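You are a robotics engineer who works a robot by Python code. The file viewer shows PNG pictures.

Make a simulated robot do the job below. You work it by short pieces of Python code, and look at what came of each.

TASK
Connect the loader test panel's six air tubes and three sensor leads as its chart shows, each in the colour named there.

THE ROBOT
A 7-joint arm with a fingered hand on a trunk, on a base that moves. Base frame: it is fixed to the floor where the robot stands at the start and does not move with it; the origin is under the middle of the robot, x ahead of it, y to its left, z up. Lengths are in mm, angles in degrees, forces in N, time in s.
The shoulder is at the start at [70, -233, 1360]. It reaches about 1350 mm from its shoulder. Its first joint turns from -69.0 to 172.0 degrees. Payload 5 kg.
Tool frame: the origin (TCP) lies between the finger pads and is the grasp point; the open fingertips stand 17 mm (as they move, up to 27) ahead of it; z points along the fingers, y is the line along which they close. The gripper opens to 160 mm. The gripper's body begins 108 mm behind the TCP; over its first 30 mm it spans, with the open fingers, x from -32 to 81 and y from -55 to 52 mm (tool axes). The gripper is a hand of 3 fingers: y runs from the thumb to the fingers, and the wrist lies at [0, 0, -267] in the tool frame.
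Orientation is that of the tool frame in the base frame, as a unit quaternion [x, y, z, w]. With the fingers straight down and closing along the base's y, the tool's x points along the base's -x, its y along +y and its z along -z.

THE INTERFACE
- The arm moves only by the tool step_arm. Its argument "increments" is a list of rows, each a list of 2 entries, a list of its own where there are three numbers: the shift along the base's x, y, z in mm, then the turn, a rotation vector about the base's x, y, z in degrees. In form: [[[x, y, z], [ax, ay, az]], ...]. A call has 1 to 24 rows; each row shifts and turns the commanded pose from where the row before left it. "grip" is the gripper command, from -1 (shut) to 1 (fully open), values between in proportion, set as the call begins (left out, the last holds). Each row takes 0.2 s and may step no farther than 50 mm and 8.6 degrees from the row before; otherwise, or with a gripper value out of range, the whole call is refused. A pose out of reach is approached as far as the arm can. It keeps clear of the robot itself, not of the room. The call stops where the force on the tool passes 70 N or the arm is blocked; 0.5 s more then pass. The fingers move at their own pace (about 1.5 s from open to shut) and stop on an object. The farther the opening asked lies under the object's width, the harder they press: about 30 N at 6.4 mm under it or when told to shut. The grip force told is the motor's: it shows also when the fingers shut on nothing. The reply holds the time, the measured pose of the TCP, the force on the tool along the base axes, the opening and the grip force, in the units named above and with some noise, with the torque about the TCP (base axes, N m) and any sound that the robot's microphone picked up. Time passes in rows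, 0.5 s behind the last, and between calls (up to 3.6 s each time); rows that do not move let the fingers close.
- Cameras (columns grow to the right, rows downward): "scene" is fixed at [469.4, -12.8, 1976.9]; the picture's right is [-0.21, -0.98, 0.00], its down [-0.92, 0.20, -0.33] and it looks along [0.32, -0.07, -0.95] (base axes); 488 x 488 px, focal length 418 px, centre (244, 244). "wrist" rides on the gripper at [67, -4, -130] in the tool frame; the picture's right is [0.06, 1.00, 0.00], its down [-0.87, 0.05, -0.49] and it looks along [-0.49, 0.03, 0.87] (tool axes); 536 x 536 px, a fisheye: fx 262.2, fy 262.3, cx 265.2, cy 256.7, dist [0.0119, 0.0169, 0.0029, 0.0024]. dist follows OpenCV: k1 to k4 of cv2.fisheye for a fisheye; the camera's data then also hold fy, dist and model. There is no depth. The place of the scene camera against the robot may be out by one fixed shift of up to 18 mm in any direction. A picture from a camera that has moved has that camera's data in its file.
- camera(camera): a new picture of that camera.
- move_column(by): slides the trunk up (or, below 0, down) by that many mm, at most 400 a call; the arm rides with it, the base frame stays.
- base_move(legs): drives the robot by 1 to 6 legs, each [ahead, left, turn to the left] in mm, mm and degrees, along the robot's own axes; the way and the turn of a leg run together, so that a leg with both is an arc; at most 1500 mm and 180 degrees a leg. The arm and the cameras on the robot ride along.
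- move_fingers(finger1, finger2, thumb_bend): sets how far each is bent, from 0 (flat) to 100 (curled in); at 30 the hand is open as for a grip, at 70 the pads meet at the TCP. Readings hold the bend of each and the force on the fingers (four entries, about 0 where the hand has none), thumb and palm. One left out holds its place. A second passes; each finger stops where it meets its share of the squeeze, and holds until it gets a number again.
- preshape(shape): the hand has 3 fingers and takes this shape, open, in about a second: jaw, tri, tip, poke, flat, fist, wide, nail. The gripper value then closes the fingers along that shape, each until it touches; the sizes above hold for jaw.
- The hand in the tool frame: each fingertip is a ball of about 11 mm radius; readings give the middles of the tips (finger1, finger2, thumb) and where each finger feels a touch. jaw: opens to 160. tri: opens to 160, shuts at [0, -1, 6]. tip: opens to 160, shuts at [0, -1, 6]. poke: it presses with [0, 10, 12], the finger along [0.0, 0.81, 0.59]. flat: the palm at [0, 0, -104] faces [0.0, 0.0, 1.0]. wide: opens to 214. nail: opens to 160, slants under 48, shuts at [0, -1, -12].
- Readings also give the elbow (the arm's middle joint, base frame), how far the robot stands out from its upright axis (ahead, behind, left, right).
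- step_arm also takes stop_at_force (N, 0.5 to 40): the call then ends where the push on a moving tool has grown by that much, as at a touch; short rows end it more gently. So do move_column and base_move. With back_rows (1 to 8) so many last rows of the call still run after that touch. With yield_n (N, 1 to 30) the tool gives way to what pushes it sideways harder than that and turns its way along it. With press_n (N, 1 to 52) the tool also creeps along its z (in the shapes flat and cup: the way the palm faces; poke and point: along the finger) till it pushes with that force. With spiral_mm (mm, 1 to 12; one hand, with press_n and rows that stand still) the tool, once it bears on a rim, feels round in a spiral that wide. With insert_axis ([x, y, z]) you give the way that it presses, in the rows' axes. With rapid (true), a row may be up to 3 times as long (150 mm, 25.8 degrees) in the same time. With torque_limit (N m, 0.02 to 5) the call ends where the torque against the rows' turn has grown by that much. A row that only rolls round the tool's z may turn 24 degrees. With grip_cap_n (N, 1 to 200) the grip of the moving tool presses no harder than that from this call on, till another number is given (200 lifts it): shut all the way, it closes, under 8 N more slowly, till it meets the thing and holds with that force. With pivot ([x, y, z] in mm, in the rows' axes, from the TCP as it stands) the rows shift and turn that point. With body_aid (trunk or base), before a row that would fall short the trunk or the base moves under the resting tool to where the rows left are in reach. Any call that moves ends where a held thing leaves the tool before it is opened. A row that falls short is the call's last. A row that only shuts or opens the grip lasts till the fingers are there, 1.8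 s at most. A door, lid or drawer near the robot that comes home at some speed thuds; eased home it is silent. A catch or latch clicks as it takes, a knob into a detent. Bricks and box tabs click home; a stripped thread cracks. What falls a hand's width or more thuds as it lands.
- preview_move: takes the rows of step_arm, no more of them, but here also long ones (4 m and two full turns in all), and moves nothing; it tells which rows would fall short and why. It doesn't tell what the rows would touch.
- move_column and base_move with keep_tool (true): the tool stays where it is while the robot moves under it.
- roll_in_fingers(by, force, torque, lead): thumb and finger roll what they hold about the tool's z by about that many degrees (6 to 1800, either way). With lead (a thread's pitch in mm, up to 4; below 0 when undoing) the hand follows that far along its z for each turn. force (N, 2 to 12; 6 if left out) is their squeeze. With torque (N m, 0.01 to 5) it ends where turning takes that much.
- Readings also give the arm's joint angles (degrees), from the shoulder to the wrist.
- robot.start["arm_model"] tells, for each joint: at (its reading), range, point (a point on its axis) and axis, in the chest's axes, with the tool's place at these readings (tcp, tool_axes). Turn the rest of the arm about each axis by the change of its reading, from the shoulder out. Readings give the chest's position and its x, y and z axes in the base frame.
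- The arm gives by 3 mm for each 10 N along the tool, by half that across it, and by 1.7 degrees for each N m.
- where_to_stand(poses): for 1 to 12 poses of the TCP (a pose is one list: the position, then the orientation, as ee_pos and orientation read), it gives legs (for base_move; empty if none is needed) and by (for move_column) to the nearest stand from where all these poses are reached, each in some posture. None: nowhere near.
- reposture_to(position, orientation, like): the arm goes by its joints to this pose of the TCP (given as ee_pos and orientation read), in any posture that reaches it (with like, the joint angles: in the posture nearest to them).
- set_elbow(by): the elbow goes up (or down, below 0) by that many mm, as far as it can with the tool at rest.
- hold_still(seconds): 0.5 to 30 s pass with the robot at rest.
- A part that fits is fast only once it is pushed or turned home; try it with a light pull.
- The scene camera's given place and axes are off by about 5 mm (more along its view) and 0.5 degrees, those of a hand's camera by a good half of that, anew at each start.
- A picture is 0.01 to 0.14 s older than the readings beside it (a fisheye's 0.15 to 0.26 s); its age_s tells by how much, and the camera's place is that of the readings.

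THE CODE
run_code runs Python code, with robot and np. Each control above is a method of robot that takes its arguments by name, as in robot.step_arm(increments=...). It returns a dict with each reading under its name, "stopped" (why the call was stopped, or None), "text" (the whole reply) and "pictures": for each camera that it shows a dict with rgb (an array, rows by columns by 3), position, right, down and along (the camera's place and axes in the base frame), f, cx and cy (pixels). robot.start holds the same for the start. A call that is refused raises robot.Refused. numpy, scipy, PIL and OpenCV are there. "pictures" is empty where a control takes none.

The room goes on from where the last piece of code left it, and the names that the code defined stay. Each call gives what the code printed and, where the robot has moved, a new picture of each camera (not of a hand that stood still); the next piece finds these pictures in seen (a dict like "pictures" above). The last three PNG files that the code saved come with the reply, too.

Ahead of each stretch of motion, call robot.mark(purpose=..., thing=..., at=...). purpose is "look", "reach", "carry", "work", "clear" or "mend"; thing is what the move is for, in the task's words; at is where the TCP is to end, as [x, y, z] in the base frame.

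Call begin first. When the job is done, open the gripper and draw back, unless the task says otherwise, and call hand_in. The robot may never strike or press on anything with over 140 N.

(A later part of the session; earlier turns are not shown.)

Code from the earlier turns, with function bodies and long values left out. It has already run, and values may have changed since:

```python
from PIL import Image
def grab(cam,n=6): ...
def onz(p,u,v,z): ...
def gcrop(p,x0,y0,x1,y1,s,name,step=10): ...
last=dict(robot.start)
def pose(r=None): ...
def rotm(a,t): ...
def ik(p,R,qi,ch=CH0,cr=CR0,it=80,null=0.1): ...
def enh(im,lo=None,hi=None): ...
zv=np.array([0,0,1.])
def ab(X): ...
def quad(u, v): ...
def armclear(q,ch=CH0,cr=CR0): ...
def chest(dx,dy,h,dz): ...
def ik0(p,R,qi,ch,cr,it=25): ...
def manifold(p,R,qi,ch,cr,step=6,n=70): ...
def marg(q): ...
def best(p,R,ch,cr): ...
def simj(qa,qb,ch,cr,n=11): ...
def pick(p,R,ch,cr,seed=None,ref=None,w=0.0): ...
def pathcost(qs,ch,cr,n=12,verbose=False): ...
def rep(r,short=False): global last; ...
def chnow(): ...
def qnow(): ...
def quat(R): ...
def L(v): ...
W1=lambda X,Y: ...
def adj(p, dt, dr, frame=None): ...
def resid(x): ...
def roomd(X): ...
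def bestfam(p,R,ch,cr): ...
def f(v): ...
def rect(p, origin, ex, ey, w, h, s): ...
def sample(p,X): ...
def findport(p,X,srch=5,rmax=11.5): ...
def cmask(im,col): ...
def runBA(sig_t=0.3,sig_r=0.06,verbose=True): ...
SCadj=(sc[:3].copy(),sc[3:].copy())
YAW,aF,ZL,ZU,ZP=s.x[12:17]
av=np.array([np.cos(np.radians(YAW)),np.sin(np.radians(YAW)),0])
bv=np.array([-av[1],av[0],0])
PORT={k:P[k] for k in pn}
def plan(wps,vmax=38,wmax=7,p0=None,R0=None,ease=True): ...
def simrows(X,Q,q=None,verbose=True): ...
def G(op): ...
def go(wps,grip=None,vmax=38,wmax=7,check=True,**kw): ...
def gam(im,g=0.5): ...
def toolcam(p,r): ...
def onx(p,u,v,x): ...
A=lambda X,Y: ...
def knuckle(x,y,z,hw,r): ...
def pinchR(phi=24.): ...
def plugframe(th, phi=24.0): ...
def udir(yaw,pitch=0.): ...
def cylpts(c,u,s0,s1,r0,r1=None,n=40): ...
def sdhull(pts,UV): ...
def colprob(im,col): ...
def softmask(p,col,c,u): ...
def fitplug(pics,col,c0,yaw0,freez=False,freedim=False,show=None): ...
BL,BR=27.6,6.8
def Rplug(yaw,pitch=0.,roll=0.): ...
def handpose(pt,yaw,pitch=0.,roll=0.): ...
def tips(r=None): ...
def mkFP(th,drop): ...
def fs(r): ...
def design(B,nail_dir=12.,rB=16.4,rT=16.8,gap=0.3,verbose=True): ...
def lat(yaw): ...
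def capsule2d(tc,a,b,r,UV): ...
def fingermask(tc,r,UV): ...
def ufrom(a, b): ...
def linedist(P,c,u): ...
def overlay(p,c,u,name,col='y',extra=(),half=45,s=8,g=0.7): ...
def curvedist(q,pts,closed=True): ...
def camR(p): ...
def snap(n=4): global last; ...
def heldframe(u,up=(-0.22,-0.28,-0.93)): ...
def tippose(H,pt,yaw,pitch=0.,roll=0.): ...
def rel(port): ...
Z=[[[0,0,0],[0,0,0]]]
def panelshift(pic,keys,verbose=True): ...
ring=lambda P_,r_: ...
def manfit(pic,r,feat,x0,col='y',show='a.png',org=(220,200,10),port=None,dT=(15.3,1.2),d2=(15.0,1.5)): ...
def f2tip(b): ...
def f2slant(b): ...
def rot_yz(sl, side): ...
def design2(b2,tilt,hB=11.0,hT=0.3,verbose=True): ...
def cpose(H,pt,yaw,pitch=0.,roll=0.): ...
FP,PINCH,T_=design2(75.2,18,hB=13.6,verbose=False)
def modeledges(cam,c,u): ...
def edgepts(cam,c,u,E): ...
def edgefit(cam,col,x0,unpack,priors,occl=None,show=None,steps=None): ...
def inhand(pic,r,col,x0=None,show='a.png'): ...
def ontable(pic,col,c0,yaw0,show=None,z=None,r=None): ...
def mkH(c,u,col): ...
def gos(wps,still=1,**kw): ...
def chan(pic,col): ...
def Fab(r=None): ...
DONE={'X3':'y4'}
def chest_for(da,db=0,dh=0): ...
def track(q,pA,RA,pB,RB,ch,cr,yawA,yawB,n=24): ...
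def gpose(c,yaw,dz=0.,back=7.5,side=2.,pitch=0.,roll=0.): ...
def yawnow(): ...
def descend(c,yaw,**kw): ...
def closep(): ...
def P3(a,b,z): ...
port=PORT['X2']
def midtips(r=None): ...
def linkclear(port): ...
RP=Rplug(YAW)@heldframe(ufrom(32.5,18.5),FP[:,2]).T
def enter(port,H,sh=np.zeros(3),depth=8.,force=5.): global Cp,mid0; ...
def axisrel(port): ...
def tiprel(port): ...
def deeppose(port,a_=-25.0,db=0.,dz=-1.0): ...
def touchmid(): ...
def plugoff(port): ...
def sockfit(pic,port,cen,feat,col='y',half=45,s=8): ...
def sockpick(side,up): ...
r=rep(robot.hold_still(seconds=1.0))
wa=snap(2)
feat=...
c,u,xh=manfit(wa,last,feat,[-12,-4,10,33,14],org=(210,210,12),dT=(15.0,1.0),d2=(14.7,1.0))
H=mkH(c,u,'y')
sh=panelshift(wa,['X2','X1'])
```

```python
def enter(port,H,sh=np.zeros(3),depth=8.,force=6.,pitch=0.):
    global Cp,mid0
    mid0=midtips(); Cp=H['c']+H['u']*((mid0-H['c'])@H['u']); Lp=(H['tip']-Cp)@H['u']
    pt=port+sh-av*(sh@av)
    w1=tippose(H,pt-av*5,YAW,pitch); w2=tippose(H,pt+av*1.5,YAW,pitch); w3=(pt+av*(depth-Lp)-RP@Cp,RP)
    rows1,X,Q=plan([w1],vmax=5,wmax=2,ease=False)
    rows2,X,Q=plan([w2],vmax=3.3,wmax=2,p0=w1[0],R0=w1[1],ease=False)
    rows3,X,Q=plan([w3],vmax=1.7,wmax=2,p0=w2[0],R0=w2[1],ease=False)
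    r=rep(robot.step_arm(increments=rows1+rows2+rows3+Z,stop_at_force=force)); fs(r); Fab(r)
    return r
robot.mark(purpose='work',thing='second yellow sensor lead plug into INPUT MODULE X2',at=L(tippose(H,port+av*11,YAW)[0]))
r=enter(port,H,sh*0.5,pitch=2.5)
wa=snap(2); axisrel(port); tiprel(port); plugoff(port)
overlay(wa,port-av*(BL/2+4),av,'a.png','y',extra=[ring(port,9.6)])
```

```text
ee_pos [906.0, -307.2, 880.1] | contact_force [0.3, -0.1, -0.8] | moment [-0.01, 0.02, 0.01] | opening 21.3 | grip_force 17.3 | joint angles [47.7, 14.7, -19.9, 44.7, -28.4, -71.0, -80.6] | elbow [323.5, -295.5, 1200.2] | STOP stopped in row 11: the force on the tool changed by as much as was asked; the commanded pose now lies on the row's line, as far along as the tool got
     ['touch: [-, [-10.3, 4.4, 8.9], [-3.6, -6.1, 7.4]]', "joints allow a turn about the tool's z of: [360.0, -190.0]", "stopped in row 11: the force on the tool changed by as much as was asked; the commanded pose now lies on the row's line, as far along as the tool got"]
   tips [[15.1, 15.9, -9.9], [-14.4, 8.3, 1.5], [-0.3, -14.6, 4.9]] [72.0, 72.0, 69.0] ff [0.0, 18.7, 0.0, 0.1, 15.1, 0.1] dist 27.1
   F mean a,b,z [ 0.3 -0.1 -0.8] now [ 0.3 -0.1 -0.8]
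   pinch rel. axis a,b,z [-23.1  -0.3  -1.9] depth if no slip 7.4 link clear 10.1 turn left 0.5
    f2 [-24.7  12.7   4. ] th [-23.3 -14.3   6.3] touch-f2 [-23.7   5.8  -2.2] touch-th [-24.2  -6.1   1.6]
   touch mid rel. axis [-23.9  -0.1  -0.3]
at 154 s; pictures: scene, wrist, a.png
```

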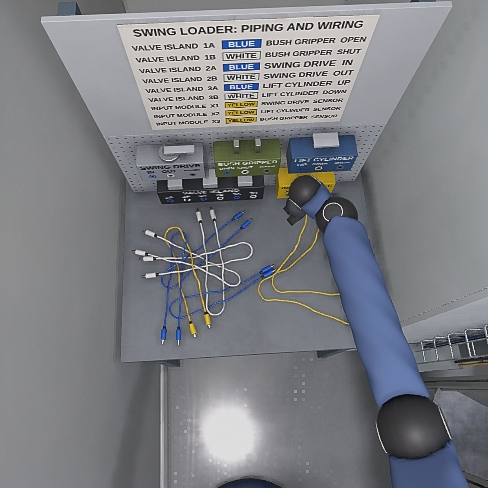

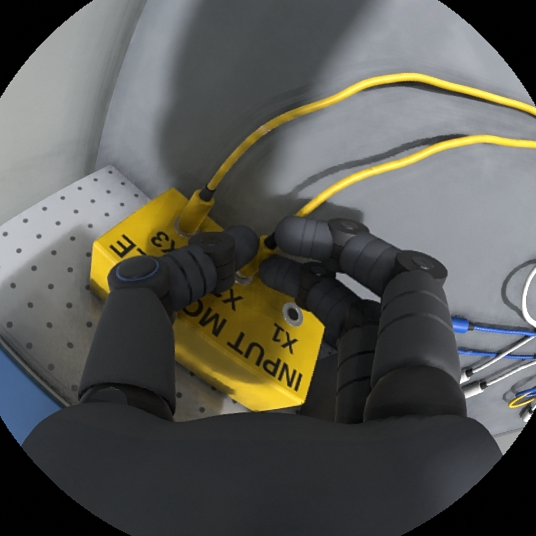

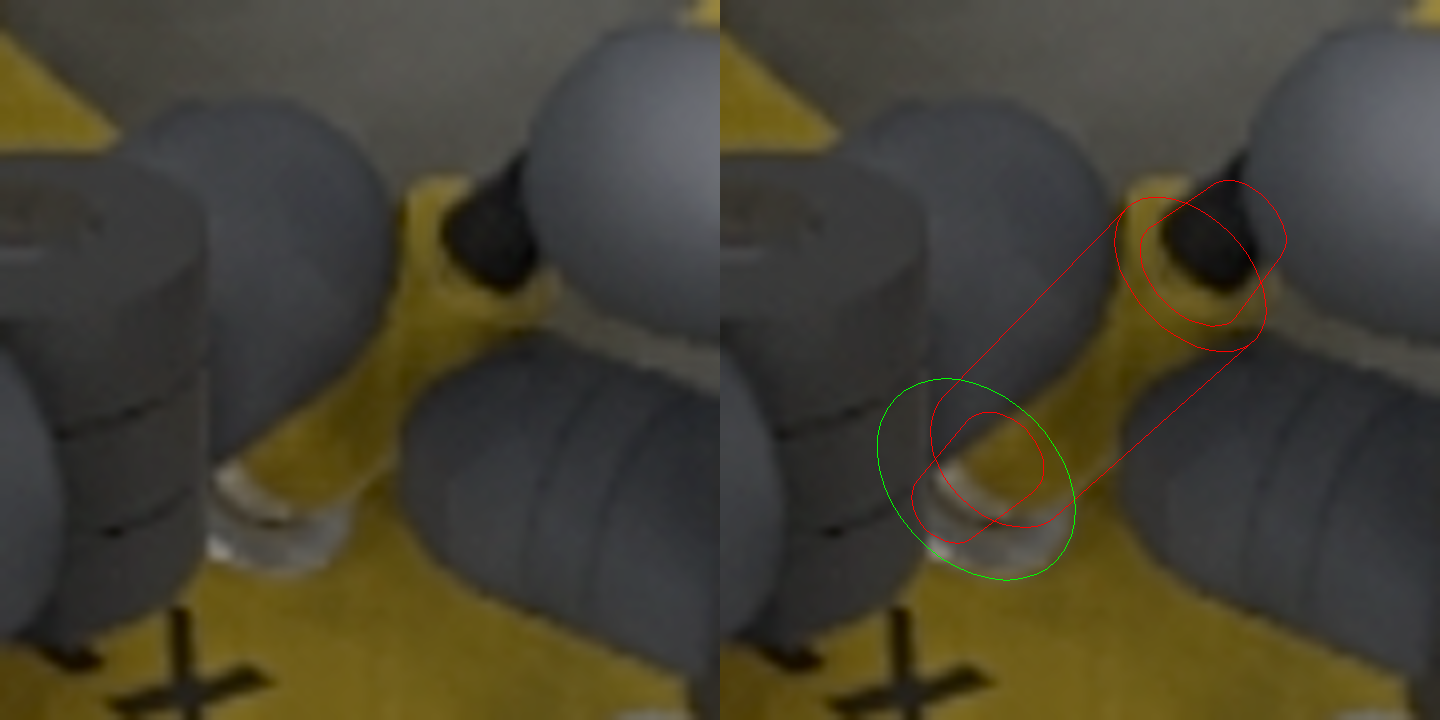

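```python
def push(port,dist=13.,db=-1.8,dz=1.0,n=7,force=24,col='y',show=True):
    rows=[[L((av*dist+bv*db+zv*dz)/n),[0,0,0]]]*n+Z*2
    r=rep(robot.step_arm(increments=rows,stop_at_force=force)); fs(r); Fab(r)
    global wa
    wa=snap(2); tiprel(port); print('   link',round(linkclear(port),1))
    if show: overlay(wa,port-av*(BL/2),av,'a.png',col,extra=[ring(port,9.6)])
    return 'heard' in r['text']
ok=push(port); print(ok)
```

```text
ee_pos [913.9, -309.8, 881.4] | contact_force [-14.6, 2.2, 3.6] | moment [0.05, 0.07, 0.07] | opening 19.3 | grip_force 18.7 | joint angles [49.7, 14.3, -20.8, 40.8, -27.7, -69.3, -81.6] | elbow [332.5, -292.7, 1209.5]  
     ['mean force: [-14.36, 3.51, 2.64]', 'touch: [-, [-9.8, 6.1, 8.9], [-3.7, -4.2, 7.7]]', "joints allow a turn about the tool's z of: [360.0, -190.0]", 'heard: snap']
   tips [[15.1, 15.9, -9.9], [-14.9, 11.3, 2.3], [0.2, -11.7, 3.9]] [72.0, 71.0, 69.0] ff [0.1, 20.7, 0.0, 0.1, 16.2, 0.1] dist 27.6
   F mean a,b,z [-14.7   1.4   2.6] now [-14.8   0.    3.6]
    f2 [-16.6  14.7   4.9] th [-16.5 -12.6   8.8] touch-f2 [-16.    6.4  -0.3] touch-th [-16.   -5.1   3.3]
   link 1.6
True
at 156 s; pictures: scene, wrist, a.png
```

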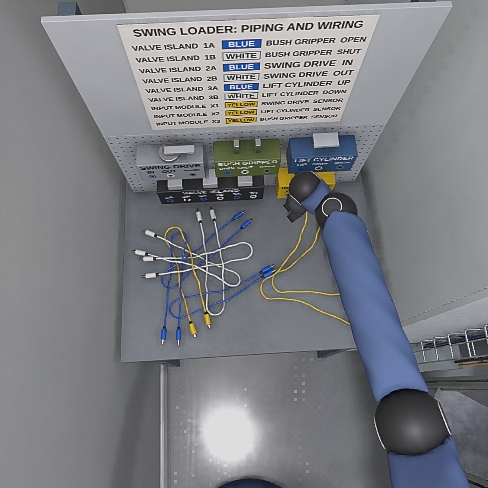

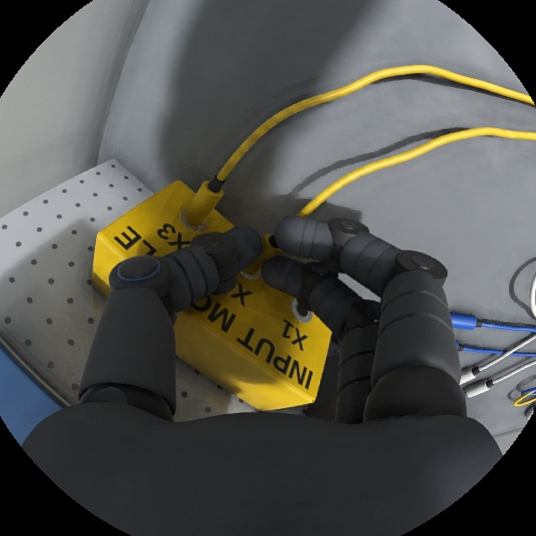

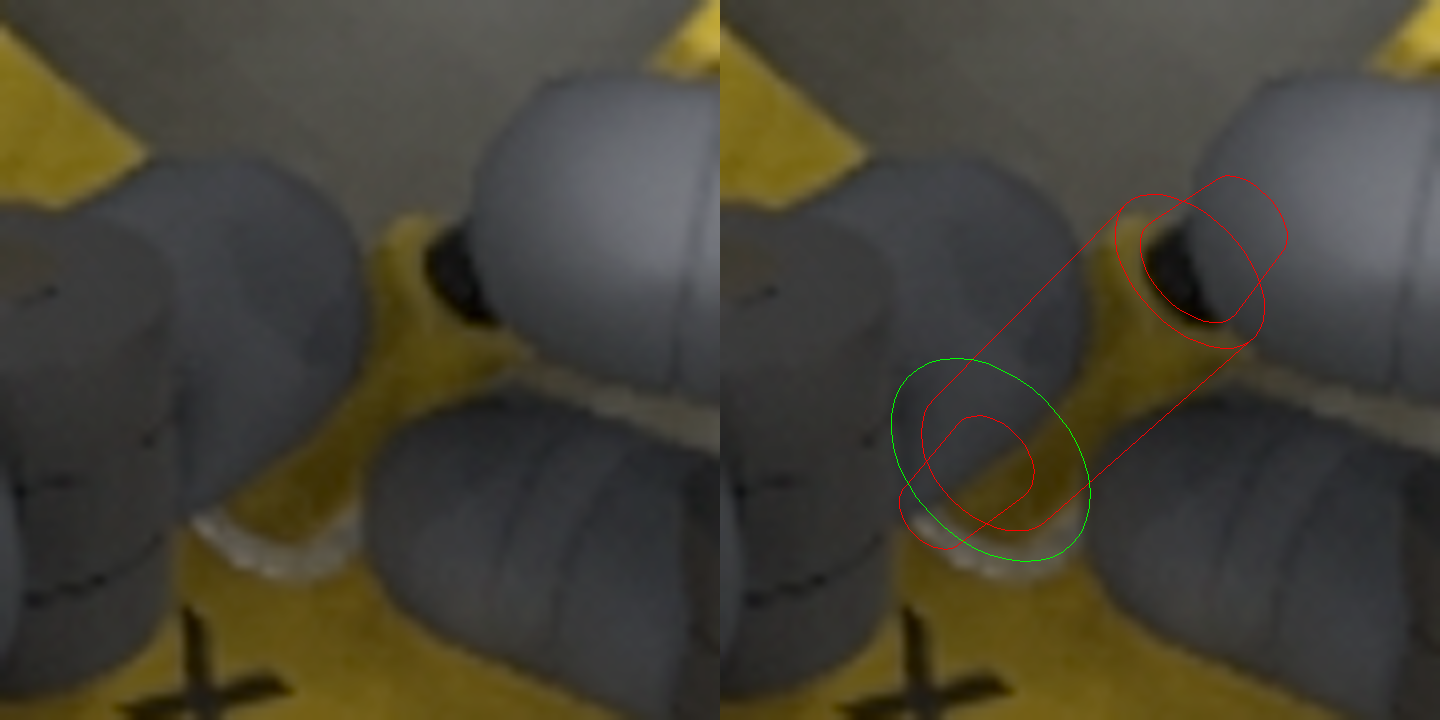

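```python
def pulltest(port,col='y'):
    f=-np.array(last.get('mean force',last['contact_force']))@av
    d=f/2.6+2.0; p0=pose()[0]
    r=rep(robot.step_arm(increments=[[L((-av*d+bv*0.1*f)/4),[0,0,0]]]*4+Z*2)); F=Fab(r)
    global wa
    wa=snap(2); tiprel(port); overlay(wa,port-av*(BL/2),av,'a.png',col,extra=[ring(port,9.6)])
    return F[0]
def release(port,key,col):
    robot.mark(purpose='clear',thing='plug in '+key,at=L(pose()[0]-av*30+zv*50))
    r=rep(robot.move_fingers(thumb_bend=65,finger2=66)); fs(r); Fab(r)
    global wa
    wa=snap(2); overlay(wa,port-av*(BL/2),av,'b.png',col,extra=[ring(port,9.6)]); DONE[key]=col
f=pulltest(port)
if f>3: release(port,'X2','y')
sc=adj(grab('scene',4),*SCadj); gcrop(sc,240,200,400,370,6,'c.png')
```

```text
ee_pos [914.0, -309.5, 883.3] | contact_force [4.5, -1.5, -1.7] | moment [-0.03, -0.04, -0.05] | opening 20.1 | grip_force 18.6 | joint angles [48.7, 14.6, -20.5, 42.9, -28.0, -70.1, -80.8] | elbow [325.3, -291.4, 1205.2]  
     ['mean force: [4.69, -1.15, -1.05]', 'touch: [-, [-9.8, 5.0, 9.4], [-4.1, -5.3, 7.3]]', "joints allow a turn about the tool's z of: [360.0, -190.0]"]
   F mean a,b,z [ 4.8 -0.4 -1. ] now [ 4.7 -0.8 -1.7]
    f2 [-17.5  14.1   4.7] th [-17.8 -12.2   7.9] touch-f2 [-16.4   5.8  -1.2] touch-th [-16.5  -5.3   3.3]
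ee_pos [911.4, -309.6, 881.8] | contact_force [-0.5, -0.1, 0.5] | moment [0.02, 0.03, 0.01] | opening 28.4 | grip_force 0.0 | joint angles [48.6, 14.6, -20.5, 43.0, -28.1, -70.2, -80.8] | elbow [328.4, -291.4, 1204.2]  
     ['mean force: [1.33, -0.03, -0.1]']
   tips [[15.0, 14.9, -9.2], [-15.4, 18.6, 6.3], [-0.2, -21.9, 5.2]] [72.0, 66.0, 65.0] ff [0.1, 0.0, 0.0, 0.1, 0.0, 0.0] dist 43.3
   F mean a,b,z [ 1.3  0.2 -0.1] now [-0.5 -0.2  0.5]
at 158 s; pictures: scene, wrist, a.png, b.png, c.png
```

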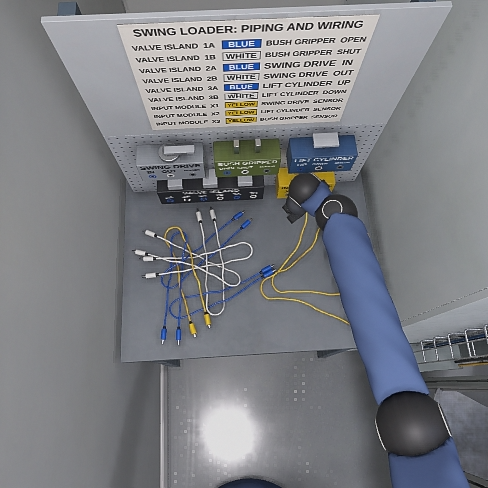

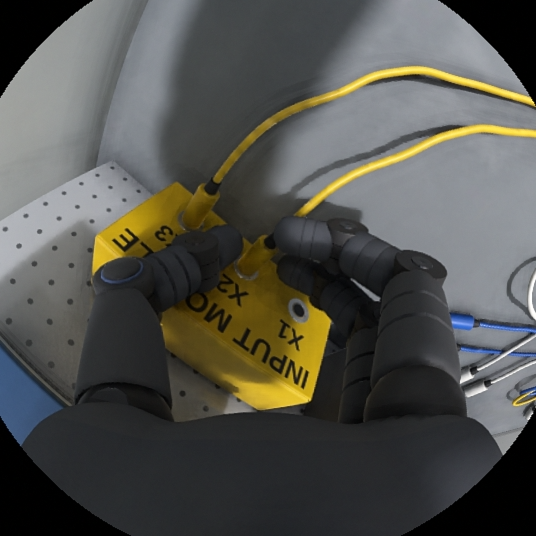

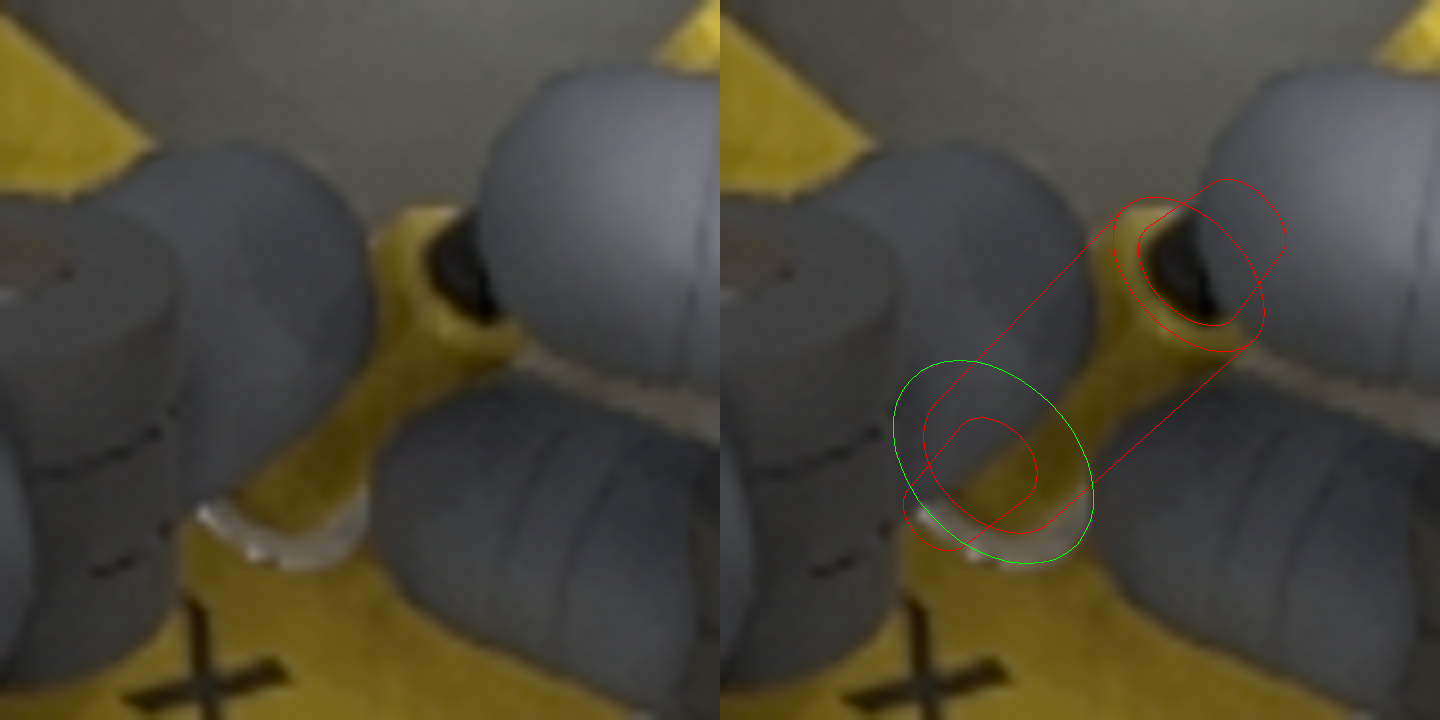

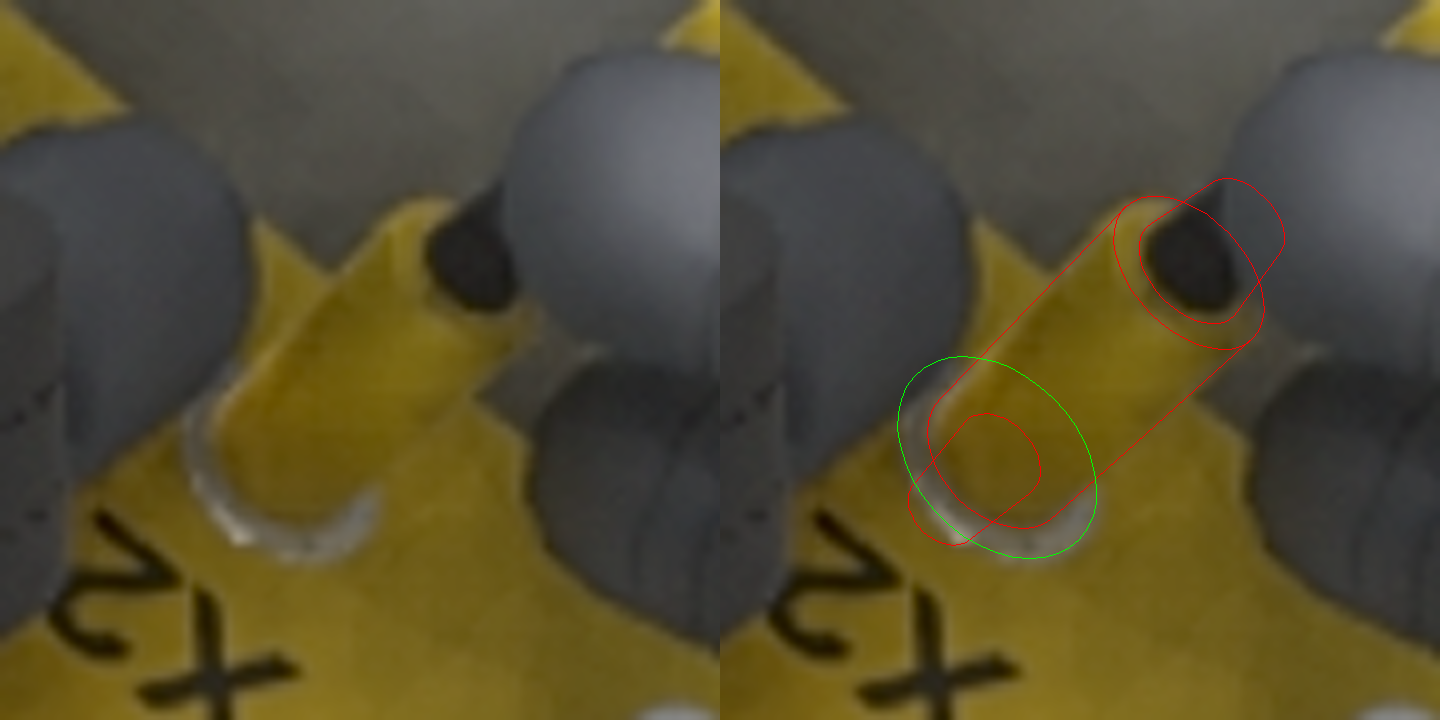

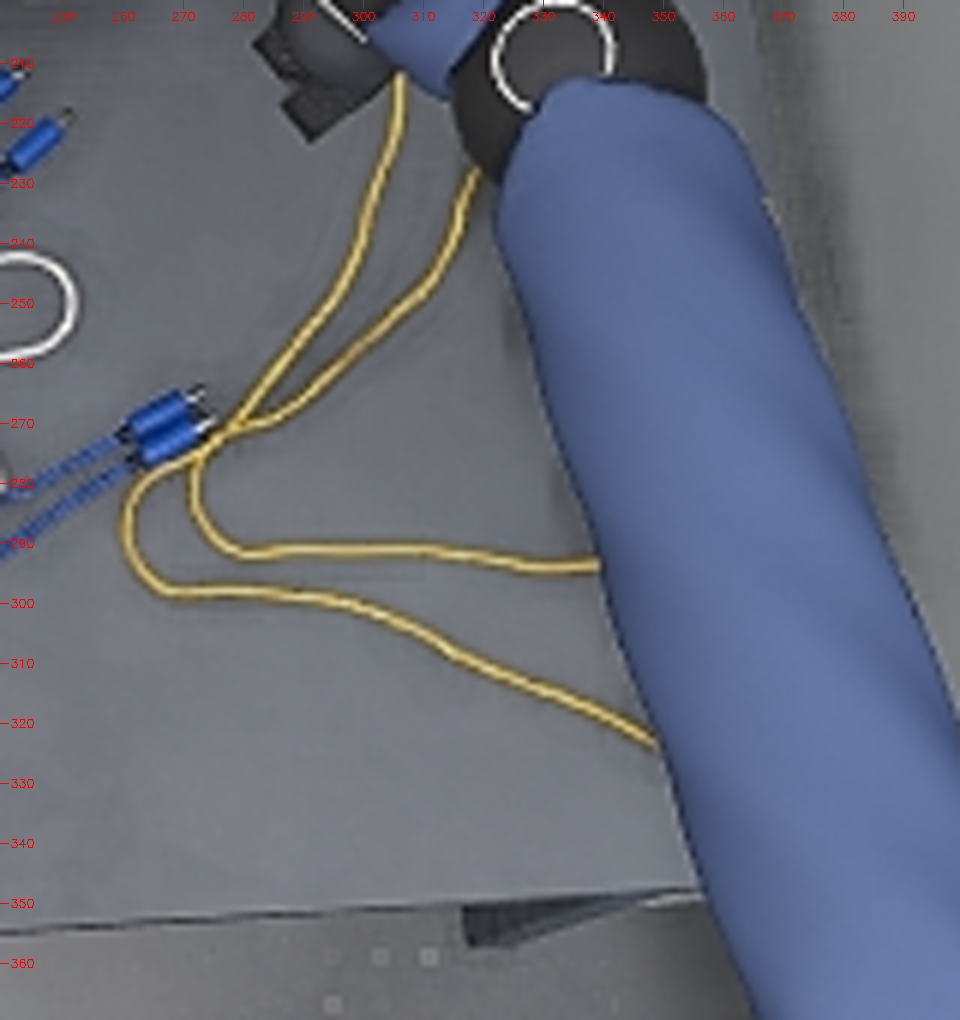

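```python
A_=onz(sc,335,316.5,822); B_=onz(sc,348,323.5,822); d=(B_-A_); yw=np.degrees(np.arctan2(d[1],d[0])); print(A_,B_,yw)
c1=B_+udir(yw)*35; c1[2]=827; print(c1,ab(c1))
p0_,R0_=pose()
for da,db,dh in [(0,0,0),(-100,0,0),(-150,0,0),(-200,0,0),(-250,0,0),(-300,0,0)]:
    ch,cr=chest_for(da,db,dh)
    out=[]
    for nm_,(p_,R_) in dict(y1=gpose(c1,yw,25),y1b=gpose(c1,yw+12,25),LS=tippose(H,PORT['LS']+av*11,YAW),y6=gpose([646,32,827],-177,25)).items():
        ms=manifold(p_,R_,[25,14,-10,70,0,-100,-20 if nm_!='LS' else -80],ch,cr)
        ms=[q for q in ms if abs(q[2])<70 and q[5]<0]
        if ms:
            q=max(ms,key=lambda q:min(marg(q),armclear(q,ch,cr)/3)); out.append((nm_,q.round(0).astype(int).tolist(),round(marg(q)),round(armclear(q,ch,cr))))
        else: out.append((nm_,None))
    print(da,db,dh,out)
```

```text
[ 581.1  -314.33  822.  ] [ 555.21 -344.1   822.  ] -131.01209941321815
[ 532.24 -370.51  827.  ] (np.float64(580.8272474778792), np.float64(-288.4392226591887))
0 0 0 [('y1', [22, 11, 4, 78, -1, -121, 3], -6, 89), ('y1b', [20, 12, 1, 81, -2, -120, -6], -5, 104), ('LS', [52, 14, -2, 49, -26, -91, -99], 24, 18), ('y6', [34, -12, 6, 61, -3, -112, 64], 3, 166)]
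-100 0 0 [('y1', [34, 12, 2, 60, -2, -114, 3], 1, 90), ('y1b', [32, 13, -3, 63, 2, -113, -9], 2, 111), ('LS', None), ('y6', [56, -6, 13, 20, -40, -95, 97], 17, 166)]
-150 0 0 [('y1', [55, 8, -14, 18, 72, -101, -63], 12, 99), ('y1b', [51, 10, -24, 26, 75, -107, -75], 8, 119), ('LS', None), ('y6', None)]
-200 0 0 [('y1', [55, 10, -7, 21, 31, -97, -26], 18, 99), ('y1b', [55, 14, -2, 22, -44, -96, 32], 19, 56), ('LS', None), ('y6', None)]
-250 0 0 [('y1', None), ('y1b', None), ('LS', None), ('y6', None)]
-300 0 0 [('y1', None), ('y1b', None), ('LS', None), ('y6', None)]
at 158 s; pictures: none, as the robot has not moved
```

```python
def base_a(da,db=0.):
    bh=np.radians(last['robot x, y, heading'][2]); d=av*da+bv*db; t0_=last['clock']
    r=rep(robot.base_move(legs=[[float(d[0]*np.cos(bh)+d[1]*np.sin(bh)),float(-d[0]*np.sin(bh)+d[1]*np.cos(bh)),0.]]))
    print('   base',r['robot x, y, heading'],'took %.1f'%(r['clock']-t0_)); return r
def liftoff(up=55,back=30):
    p,R=pose(); return [(p-av*8+zv*12,R),(p-av*back+zv*up,R)]
r=gos(liftoff(),still=0,vmax=24)
robot.mark(purpose='reach',thing='free plug of the yellow lead from X2',at=L(gpose(c1,yw)[0]))
r=base_a(-135)
```

```text
sim end q [ 44.  15. -14.  55. -34. -79. -78.] min margin 36 min clear 43 rows 5
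ee_pos [880.9, -304.1, 938.4] | contact_force [0.4, 0.4, 0.0] | moment [0.0, 0.0, -0.01] | opening 28.3 | grip_force 0.1 | joint angles [44.2, 14.8, -13.3, 56.3, -35.2, -80.4, -77.6] | elbow [299.0, -296.5, 1173.4]  
     ["joints allow a turn about the tool's z of: [360.0, -190.0]"]
ee_pos [748.1, -278.6, 937.1] | contact_force [0.7, -0.1, 0.1] | moment [0.0, 0.01, -0.04] | opening 28.3 | grip_force 0.1 | joint angles [44.3, 14.8, -13.5, 56.1, -35.1, -80.2, -77.6] | elbow [165.5, -275.8, 1173.8]  
   base [-317.5, 93.6, -0.1] took 2.0
at 162 s; pictures: scene, wrist
```

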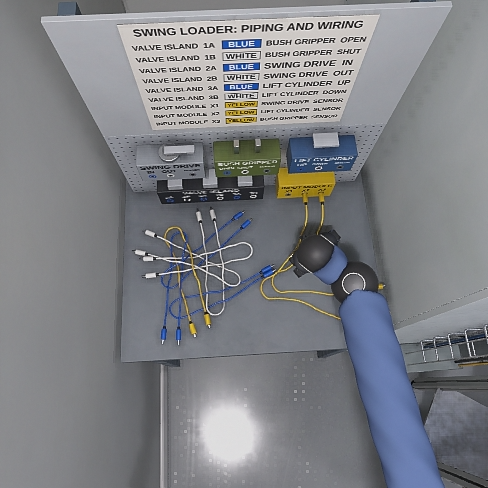

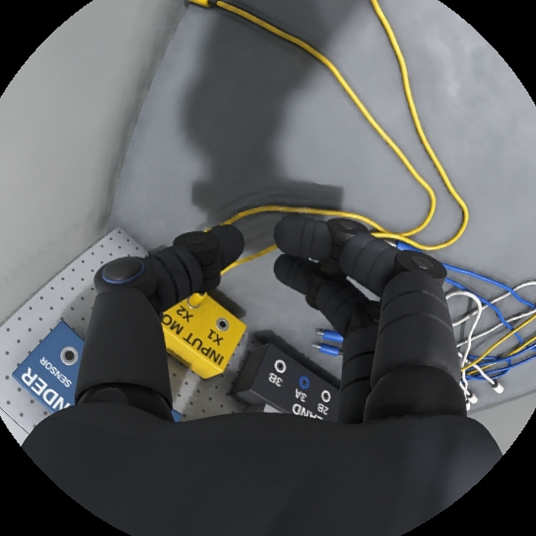

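```python
def reach(c,yaw,h=28,via=None,fingers=True,vmax=38,wmax=7):
    p,R=pose(); pg,Rg=gpose(c,yaw,h); y0=yawnow()
    n_=2 if abs(yaw-y0)<150 else 3
    wps=list(via or [])
    if not wps:
        for i in range(1,n_):
            t=i/n_; pm=p+(pg-p)*t; pm[2]=max(p[2],pg[2])-0.25*t*abs(p[2]-pg[2])
            wps.append((pm,Rplug(y0+(yaw-y0)*t)@FP.T))
    r=gos(wps+[(pg,Rg)],still=0 if fingers else 1,vmax=vmax,wmax=wmax)
    if fingers: r=rep(robot.move_fingers(thumb_bend=58.5,finger2=75)); fs(r)
    return r
r=reach(c1,-127,38)
```

```text
sim end q [  39.   14.   -8.   53.   18. -112.  -16.] min margin 3 min clear 107 rows 20
ee_pos [550.9, -360.6, 868.2] | contact_force [-0.3, -0.5, -0.6] | moment [0.06, -0.04, 0.02] | opening 28.3 | grip_force 0.1 | joint angles [38.3, 13.9, -7.5, 54.3, 16.3, -113.2, -14.3] | elbow [125.0, -270.8, 1132.3]  
     ["joints allow a turn about the tool's z of: [210.0, -210.0]"]
ee_pos [550.9, -360.4, 868.2] | contact_force [0.1, 0.1, -0.2] | moment [0.01, -0.01, 0.02] | opening 40.6 | grip_force 0.1 | joint angles [38.3, 13.9, -7.5, 54.3, 16.3, -113.2, -14.3] | elbow [125.0, -270.8, 1132.3]  
     ['mean force: [-0.24, 0.34, -0.27]']
   tips [[15.0, 14.9, -9.2], [-15.2, 0.6, -0.9], [-0.6, -35.6, 5.1]] [72.0, 75.0, 58.0] ff [0.0, 0.0, 0.0, 0.0, 0.0, 0.0] dist 39.5
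at 168 s; pictures: scene, wrist
```

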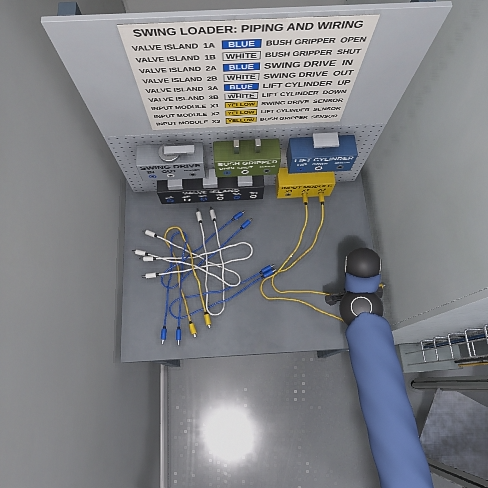

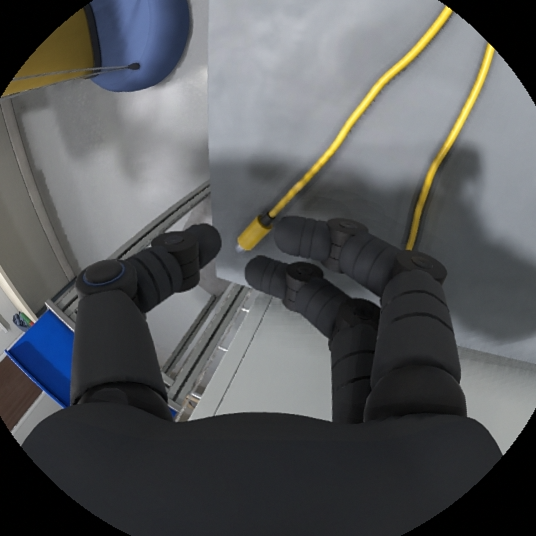

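```python
wa=snap(4); X=onz(wa,254,233,827); c1,yw1=ontable(wa,'y',X,-130,'b.png',r=last); print(ab(c1))
```

```text
ontable [ 528.04 -377.65 -131.26] {'boot': 17, 'front': 17, 'back': 4, 'sil': 26} rms 0.19
(np.float64(577.7222594405005), np.float64(-296.1085826300244))
at 168 s; pictures: b.png
```

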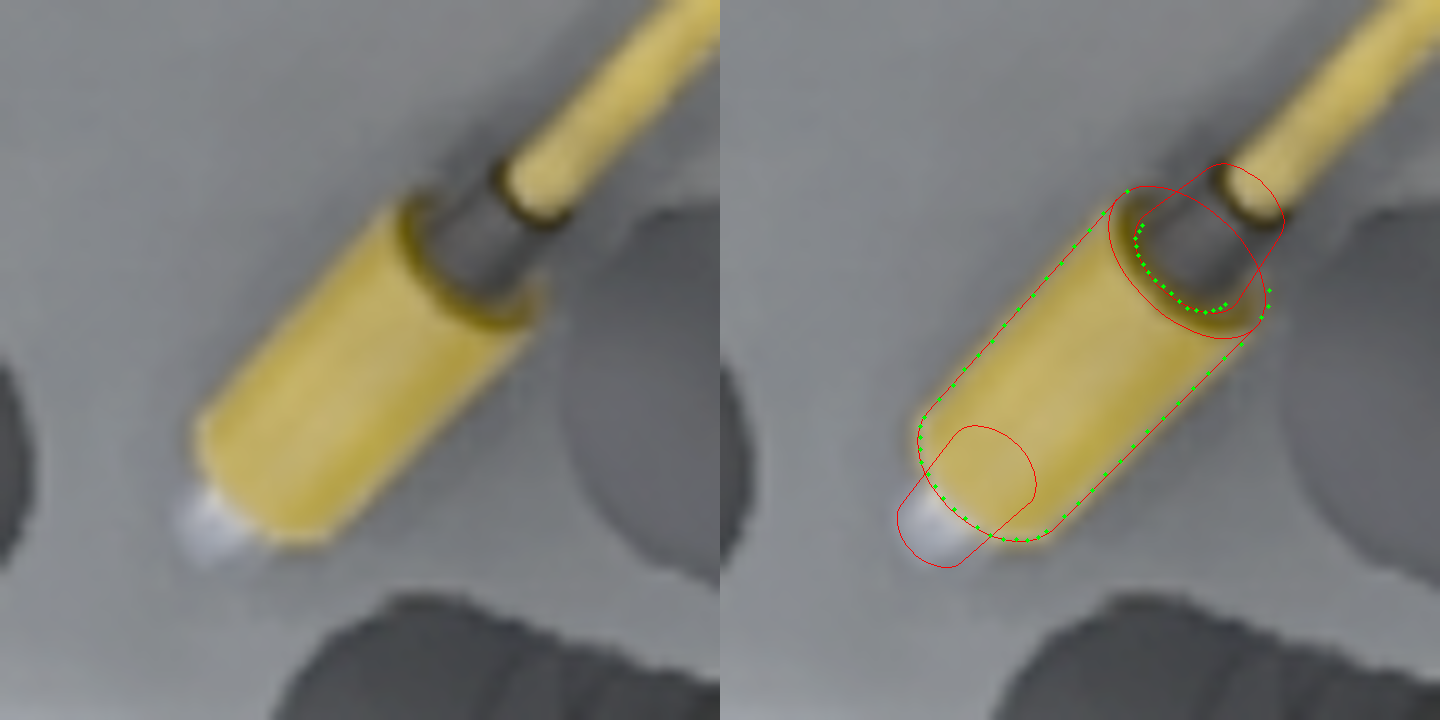

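```python
def descend(c,yaw,force=2.0,**kw):
    pg,Rg=gpose(c,yaw,0,**kw); p,R=pose(); h=p[2]-pg[2]
    w1=(pg+(p-pg)*np.array([0.1,0.1,0])+zv*max(16,h*0.5) if h>20 else pg+zv*(h+4)/2,Rg); w2=(pg+zv*4,Rg); w3=(pg-zv*3,Rg)
    rows,X,Q=plan([w1,w2],vmax=5,wmax=3,ease=False); simrows(X,Q)
    rows+=[[[0,0,-1.4],[0,0,0]]]*5
    t=robot.preview_move(increments=rows)['text']
    if not t.startswith('every row'): raise RuntimeError(t)
    r=rep(robot.step_arm(increments=rows,stop_at_force=force)); fs(r); print('   z err %.1f'%(pose()[0][2]-pg[2])); return r
def pinch_lift(thing,at,h=20):
    r=rep(robot.move_fingers(thumb_bend=64)); fs(r)
    r=rep(robot.move_fingers(finger2=78.5)); fs(r)
    if r['finger forces'][4]<4: raise RuntimeError('no pinch')
    robot.mark(purpose='carry',thing=thing,at=L(at))
    r=rep(robot.step_arm(increments=[[[0,0,h*k],[0,0,0]] for k in (0.2,0.35,0.45)])); fs(r)
    if r['finger forces'][4]<4: raise RuntimeError('lost')
    r=rep(robot.move_fingers(thumb_bend=68,finger2=80)); fs(r); return r
r=descend(c1,yw1)
assert abs(pose()[0][2]-gpose(c1,yw1)[0][2])<2.5
r=pinch_lift('free plug of the yellow lead from X2 to LIFT CYLINDER SENSOR',tippose(H,PORT['LS'],YAW)[0])
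wa=snap(1); c,u,xh=inhand(wa,last,'y')
```

```text
sim end q [  39.   13.   -5.   48.   18. -109.  -13.] min margin 3 min clear 91 rows 8
ee_pos [546.8, -369.7, 830.7] | contact_force [0.9, -0.1, 1.9] | moment [0.0, -0.03, 0.01] | opening 40.7 | grip_force 0.2 | joint angles [38.6, 13.1, -5.5, 49.2, 17.8, -109.3, -12.3] | elbow [132.0, -263.6, 1137.6] | STOP stopped in row 12: the force on the tool changed by as much as was asked; the commanded pose now lies on the row's line, as far along as the tool got
     ['touch: [[16.8, 44.0, -7.4], -, -]', "joints allow a turn about the tool's z of: [240.0, -240.0]", "stopped in row 12: the force on the tool changed by as much as was asked; the commanded pose now lies on the row's line, as far along as the tool got"]
   tips [[15.6, 15.5, -10.5], [-15.2, 0.6, -0.9], [-0.6, -35.6, 5.1]] [72.0, 75.0, 58.0] ff [0.9, 0.0, 0.0, 0.0, 0.1, 0.0] dist 39.5
   z err 1.3
ee_pos [547.2, -368.4, 831.5] | contact_force [-0.5, 0.7, 3.1] | moment [0.01, 0.04, 0.01] | opening 29.0 | grip_force 6.9 | joint angles [38.6, 13.1, -5.5, 49.2, 17.8, -109.5, -12.3] | elbow [131.7, -262.7, 1135.5]  
     ['mean force: [-0.75, 0.19, 1.43]', 'touch: [-, [-8.9, -2.5, 10.9], [-3.9, -14.8, 7.7]]']
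   tips [[14.9, 15.1, -10.4], [-15.4, 1.4, 0.2], [-0.1, -23.7, 4.3]] [72.0, 74.0, 64.0] ff [0.0, 6.0, 0.1, 0.0, 7.7, 0.0] dist 29.7
ee_pos [547.5, -368.3, 831.1] | contact_force [-0.6, -0.3, 1.2] | moment [-0.02, -0.07, 0.02] | opening 32.0 | grip_force 8.2 | joint angles [38.5, 13.1, -5.4, 49.4, 17.8, -109.4, -12.4] | elbow [129.4, -267.1, 1133.1]  
     ['mean force: [-0.6, -0.03, 1.23]', 'touch: [[17.4, 44.1, -7.8], [-9.1, -5.2, 8.3], [-3.0, -17.8, 5.3]]']
   tips [[14.6, 16.2, -9.9], [-14.8, -0.3, -3.4], [0.3, -26.4, 4.6]] [72.0, 75.0, 62.0] ff [1.0, 7.2, 0.0, 0.1, 7.1, 0.0] dist 31.2
ee_pos [545.9, -368.1, 850.0] | contact_force [-0.1, -0.4, -1.0] | moment [-0.01, -0.01, 0.04] | opening 34.5 | grip_force 6.9 | joint angles [38.4, 13.6, -5.9, 51.8, 17.8, -111.7, -12.2] | elbow [128.2, -270.6, 1133.4]  
     ['touch: [-, [-9.1, -7.0, 5.9], [-2.7, -18.7, 7.2]]', "joints allow a turn about the tool's z of: [240.0, -250.0]"]
   tips [[14.6, 16.2, -9.9], [-15.6, -0.8, -5.3], [0.2, -27.8, 5.5]] [72.0, 76.0, 63.0] ff [0.0, 7.1, 0.1, 0.0, 6.9, 0.0] dist 33.1
ee_pos [546.0, -367.9, 850.2] | contact_force [0.1, 0.3, 0.1] | moment [0.0, 0.03, 0.01] | opening 31.2 | grip_force 14.9 | joint angles [38.4, 13.6, -6.0, 51.8, 17.8, -111.8, -12.2] | elbow [129.3, -267.0, 1133.6]  
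     ['mean force: [0.06, -0.05, -0.21]', 'touch: [-, [-9.2, -3.8, 6.8], [-2.2, -15.9, 7.9]]']
   tips [[14.6, 16.2, -9.9], [-14.8, 2.3, -4.1], [-0.4, -23.9, 7.5]] [72.0, 75.0, 66.0] ff [0.0, 15.3, 0.0, 0.0, 15.3, 0.0] dist 32.1
inhand c [-17.03 -13.83  18.02] phi,tilt [19.95 27.56] sd [1.43 0.19 2.18 0.64 1.78] dT 15.6 d2 21.6 s_T -29.5 s_2 -30.8 tip [-37.7  -21.34  29.49] {'boot': 0, 'front': 16, 'back': 2, 'sil': 13} rms 0.16
at 176 s; pictures: scene, wrist, a.png
```

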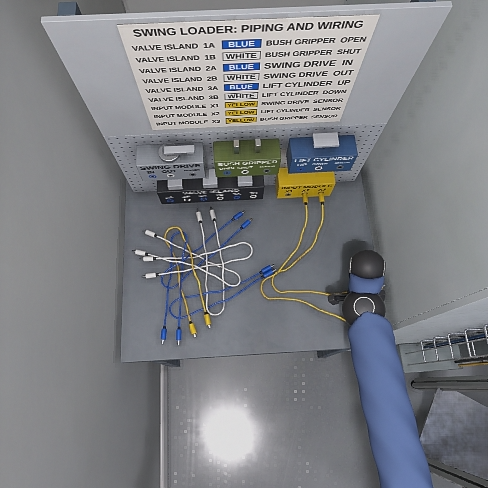

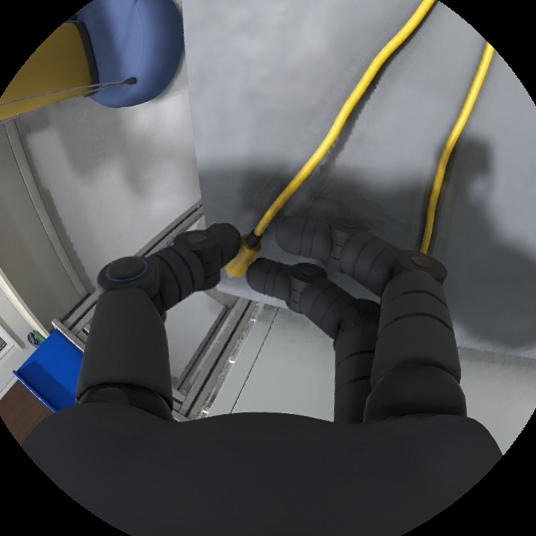

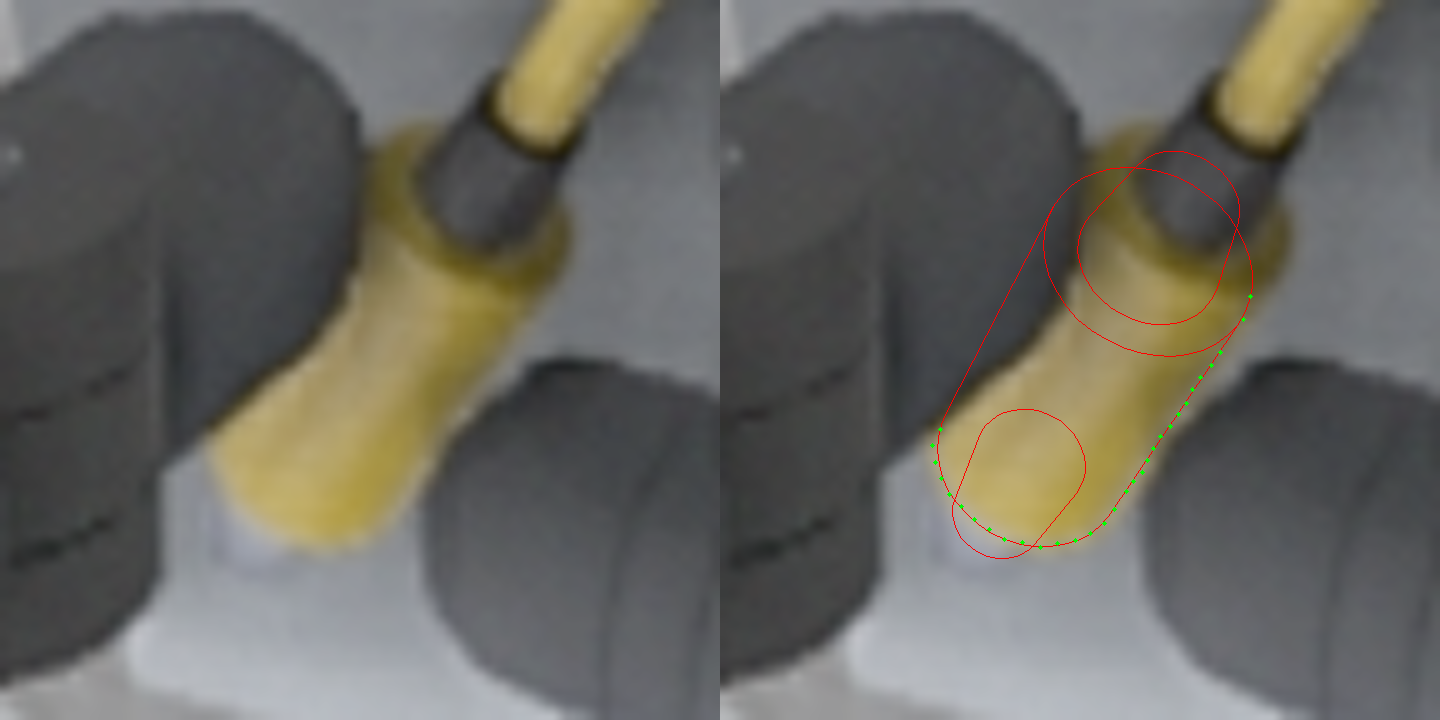

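```python
H=mkH(np.array([-12.3,-6,11.]),ufrom(33,17),'y'); port=PORT['LS']
p,R=pose(); t0=p+R@H['tip']; print(ab(t0),t0)
end=port-av*(135+32)
wps=[tippose(H,P3(610,-305,885),-100),tippose(H,P3(700,-270,975),-52),tippose(H,end,YAW)]
r=gos(wps,still=0,vmax=34,wmax=7); fs(r)
wa=snap(1); Image.fromarray(wa['rgb']).save('b.png')
```

```text
(np.float64(569.1922904988746), np.float64(-316.12226074046146)) [ 516.67 -396.19  844.36]
sim end q [ 43.  14.   2.  65. -37. -92. -88.] min margin 4 min clear 80 rows 21
ee_pos [657.4, -340.8, 1004.9] | contact_force [-0.4, 0.6, 0.4] | moment [0.02, 0.01, -0.03] | opening 22.7 | grip_force 0.1 | joint angles [37.5, 13.7, -2.7, 73.0, -26.5, -101.9, -68.8] | elbow [120.9, -275.1, 1127.9] | STOP stopped in row 18: the held thing left the tool; the commanded pose is now the measured one
     ["joints allow a turn about the tool's z of: [320.0, -150.0]", 'heard: thud', 'stopped in row 18: the held thing left the tool; the commanded pose is now the measured one']
   tips [[14.6, 16.2, -9.9], [-14.8, -6.9, -8.6], [0.0, -15.6, 4.8]] [72.0, 79.0, 68.0] ff [0.0, 0.0, 0.0, 0.0, 0.0, 0.0] dist 21.8
at 180 s; pictures: scene, wrist, b.png
```

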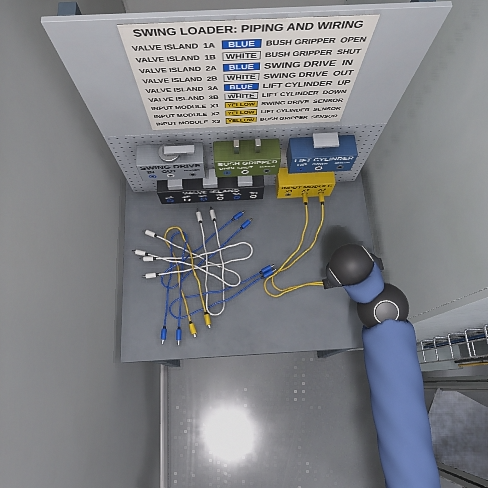

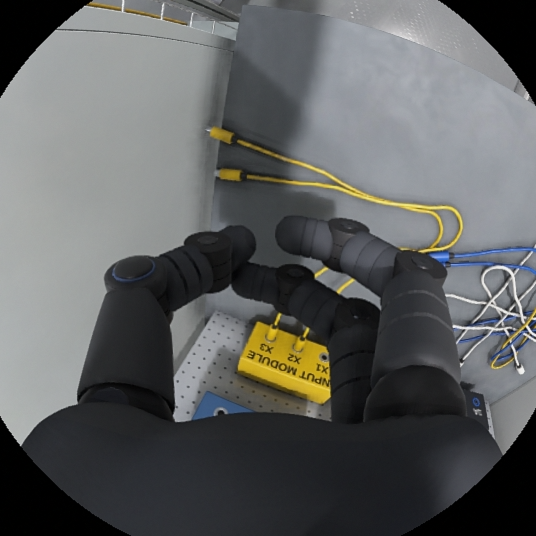

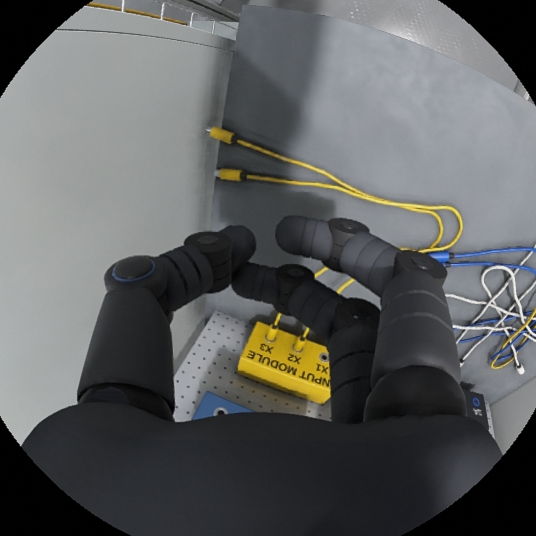

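```python
wa=snap(6); sc=adj(grab('scene',4),*SCadj)
X=onz(wa,222,135,827); cA,ywA=ontable(wa,'y',X,-100,'b.png'); print(ab(cA))
X=onz(wa,231,175,827); cB,ywB=ontable(wa,'y',X,-90,'c.png'); print(ab(cB))
im=rect(wa,P3(1000,50,823),-bv,-av,470,480,2.2); Image.fromarray(gam(im,0.7)).save('a.png')
```

```text
ontable [ 634.07 -454.59 -106.21] {'boot': 17, 'front': 17, 'back': 6, 'sil': 26} rms 0.33
(np.float64(693.885662819583), np.float64(-356.6652304193925))
ontable [ 685.81 -443.39  -88.46] {'boot': 17, 'front': 17, 'back': 6, 'sil': 26} rms 0.40
(np.float64(743.4289374531531), np.float64(-337.99986111144483))
at 180 s; pictures: b.png, c.png, a.png
```

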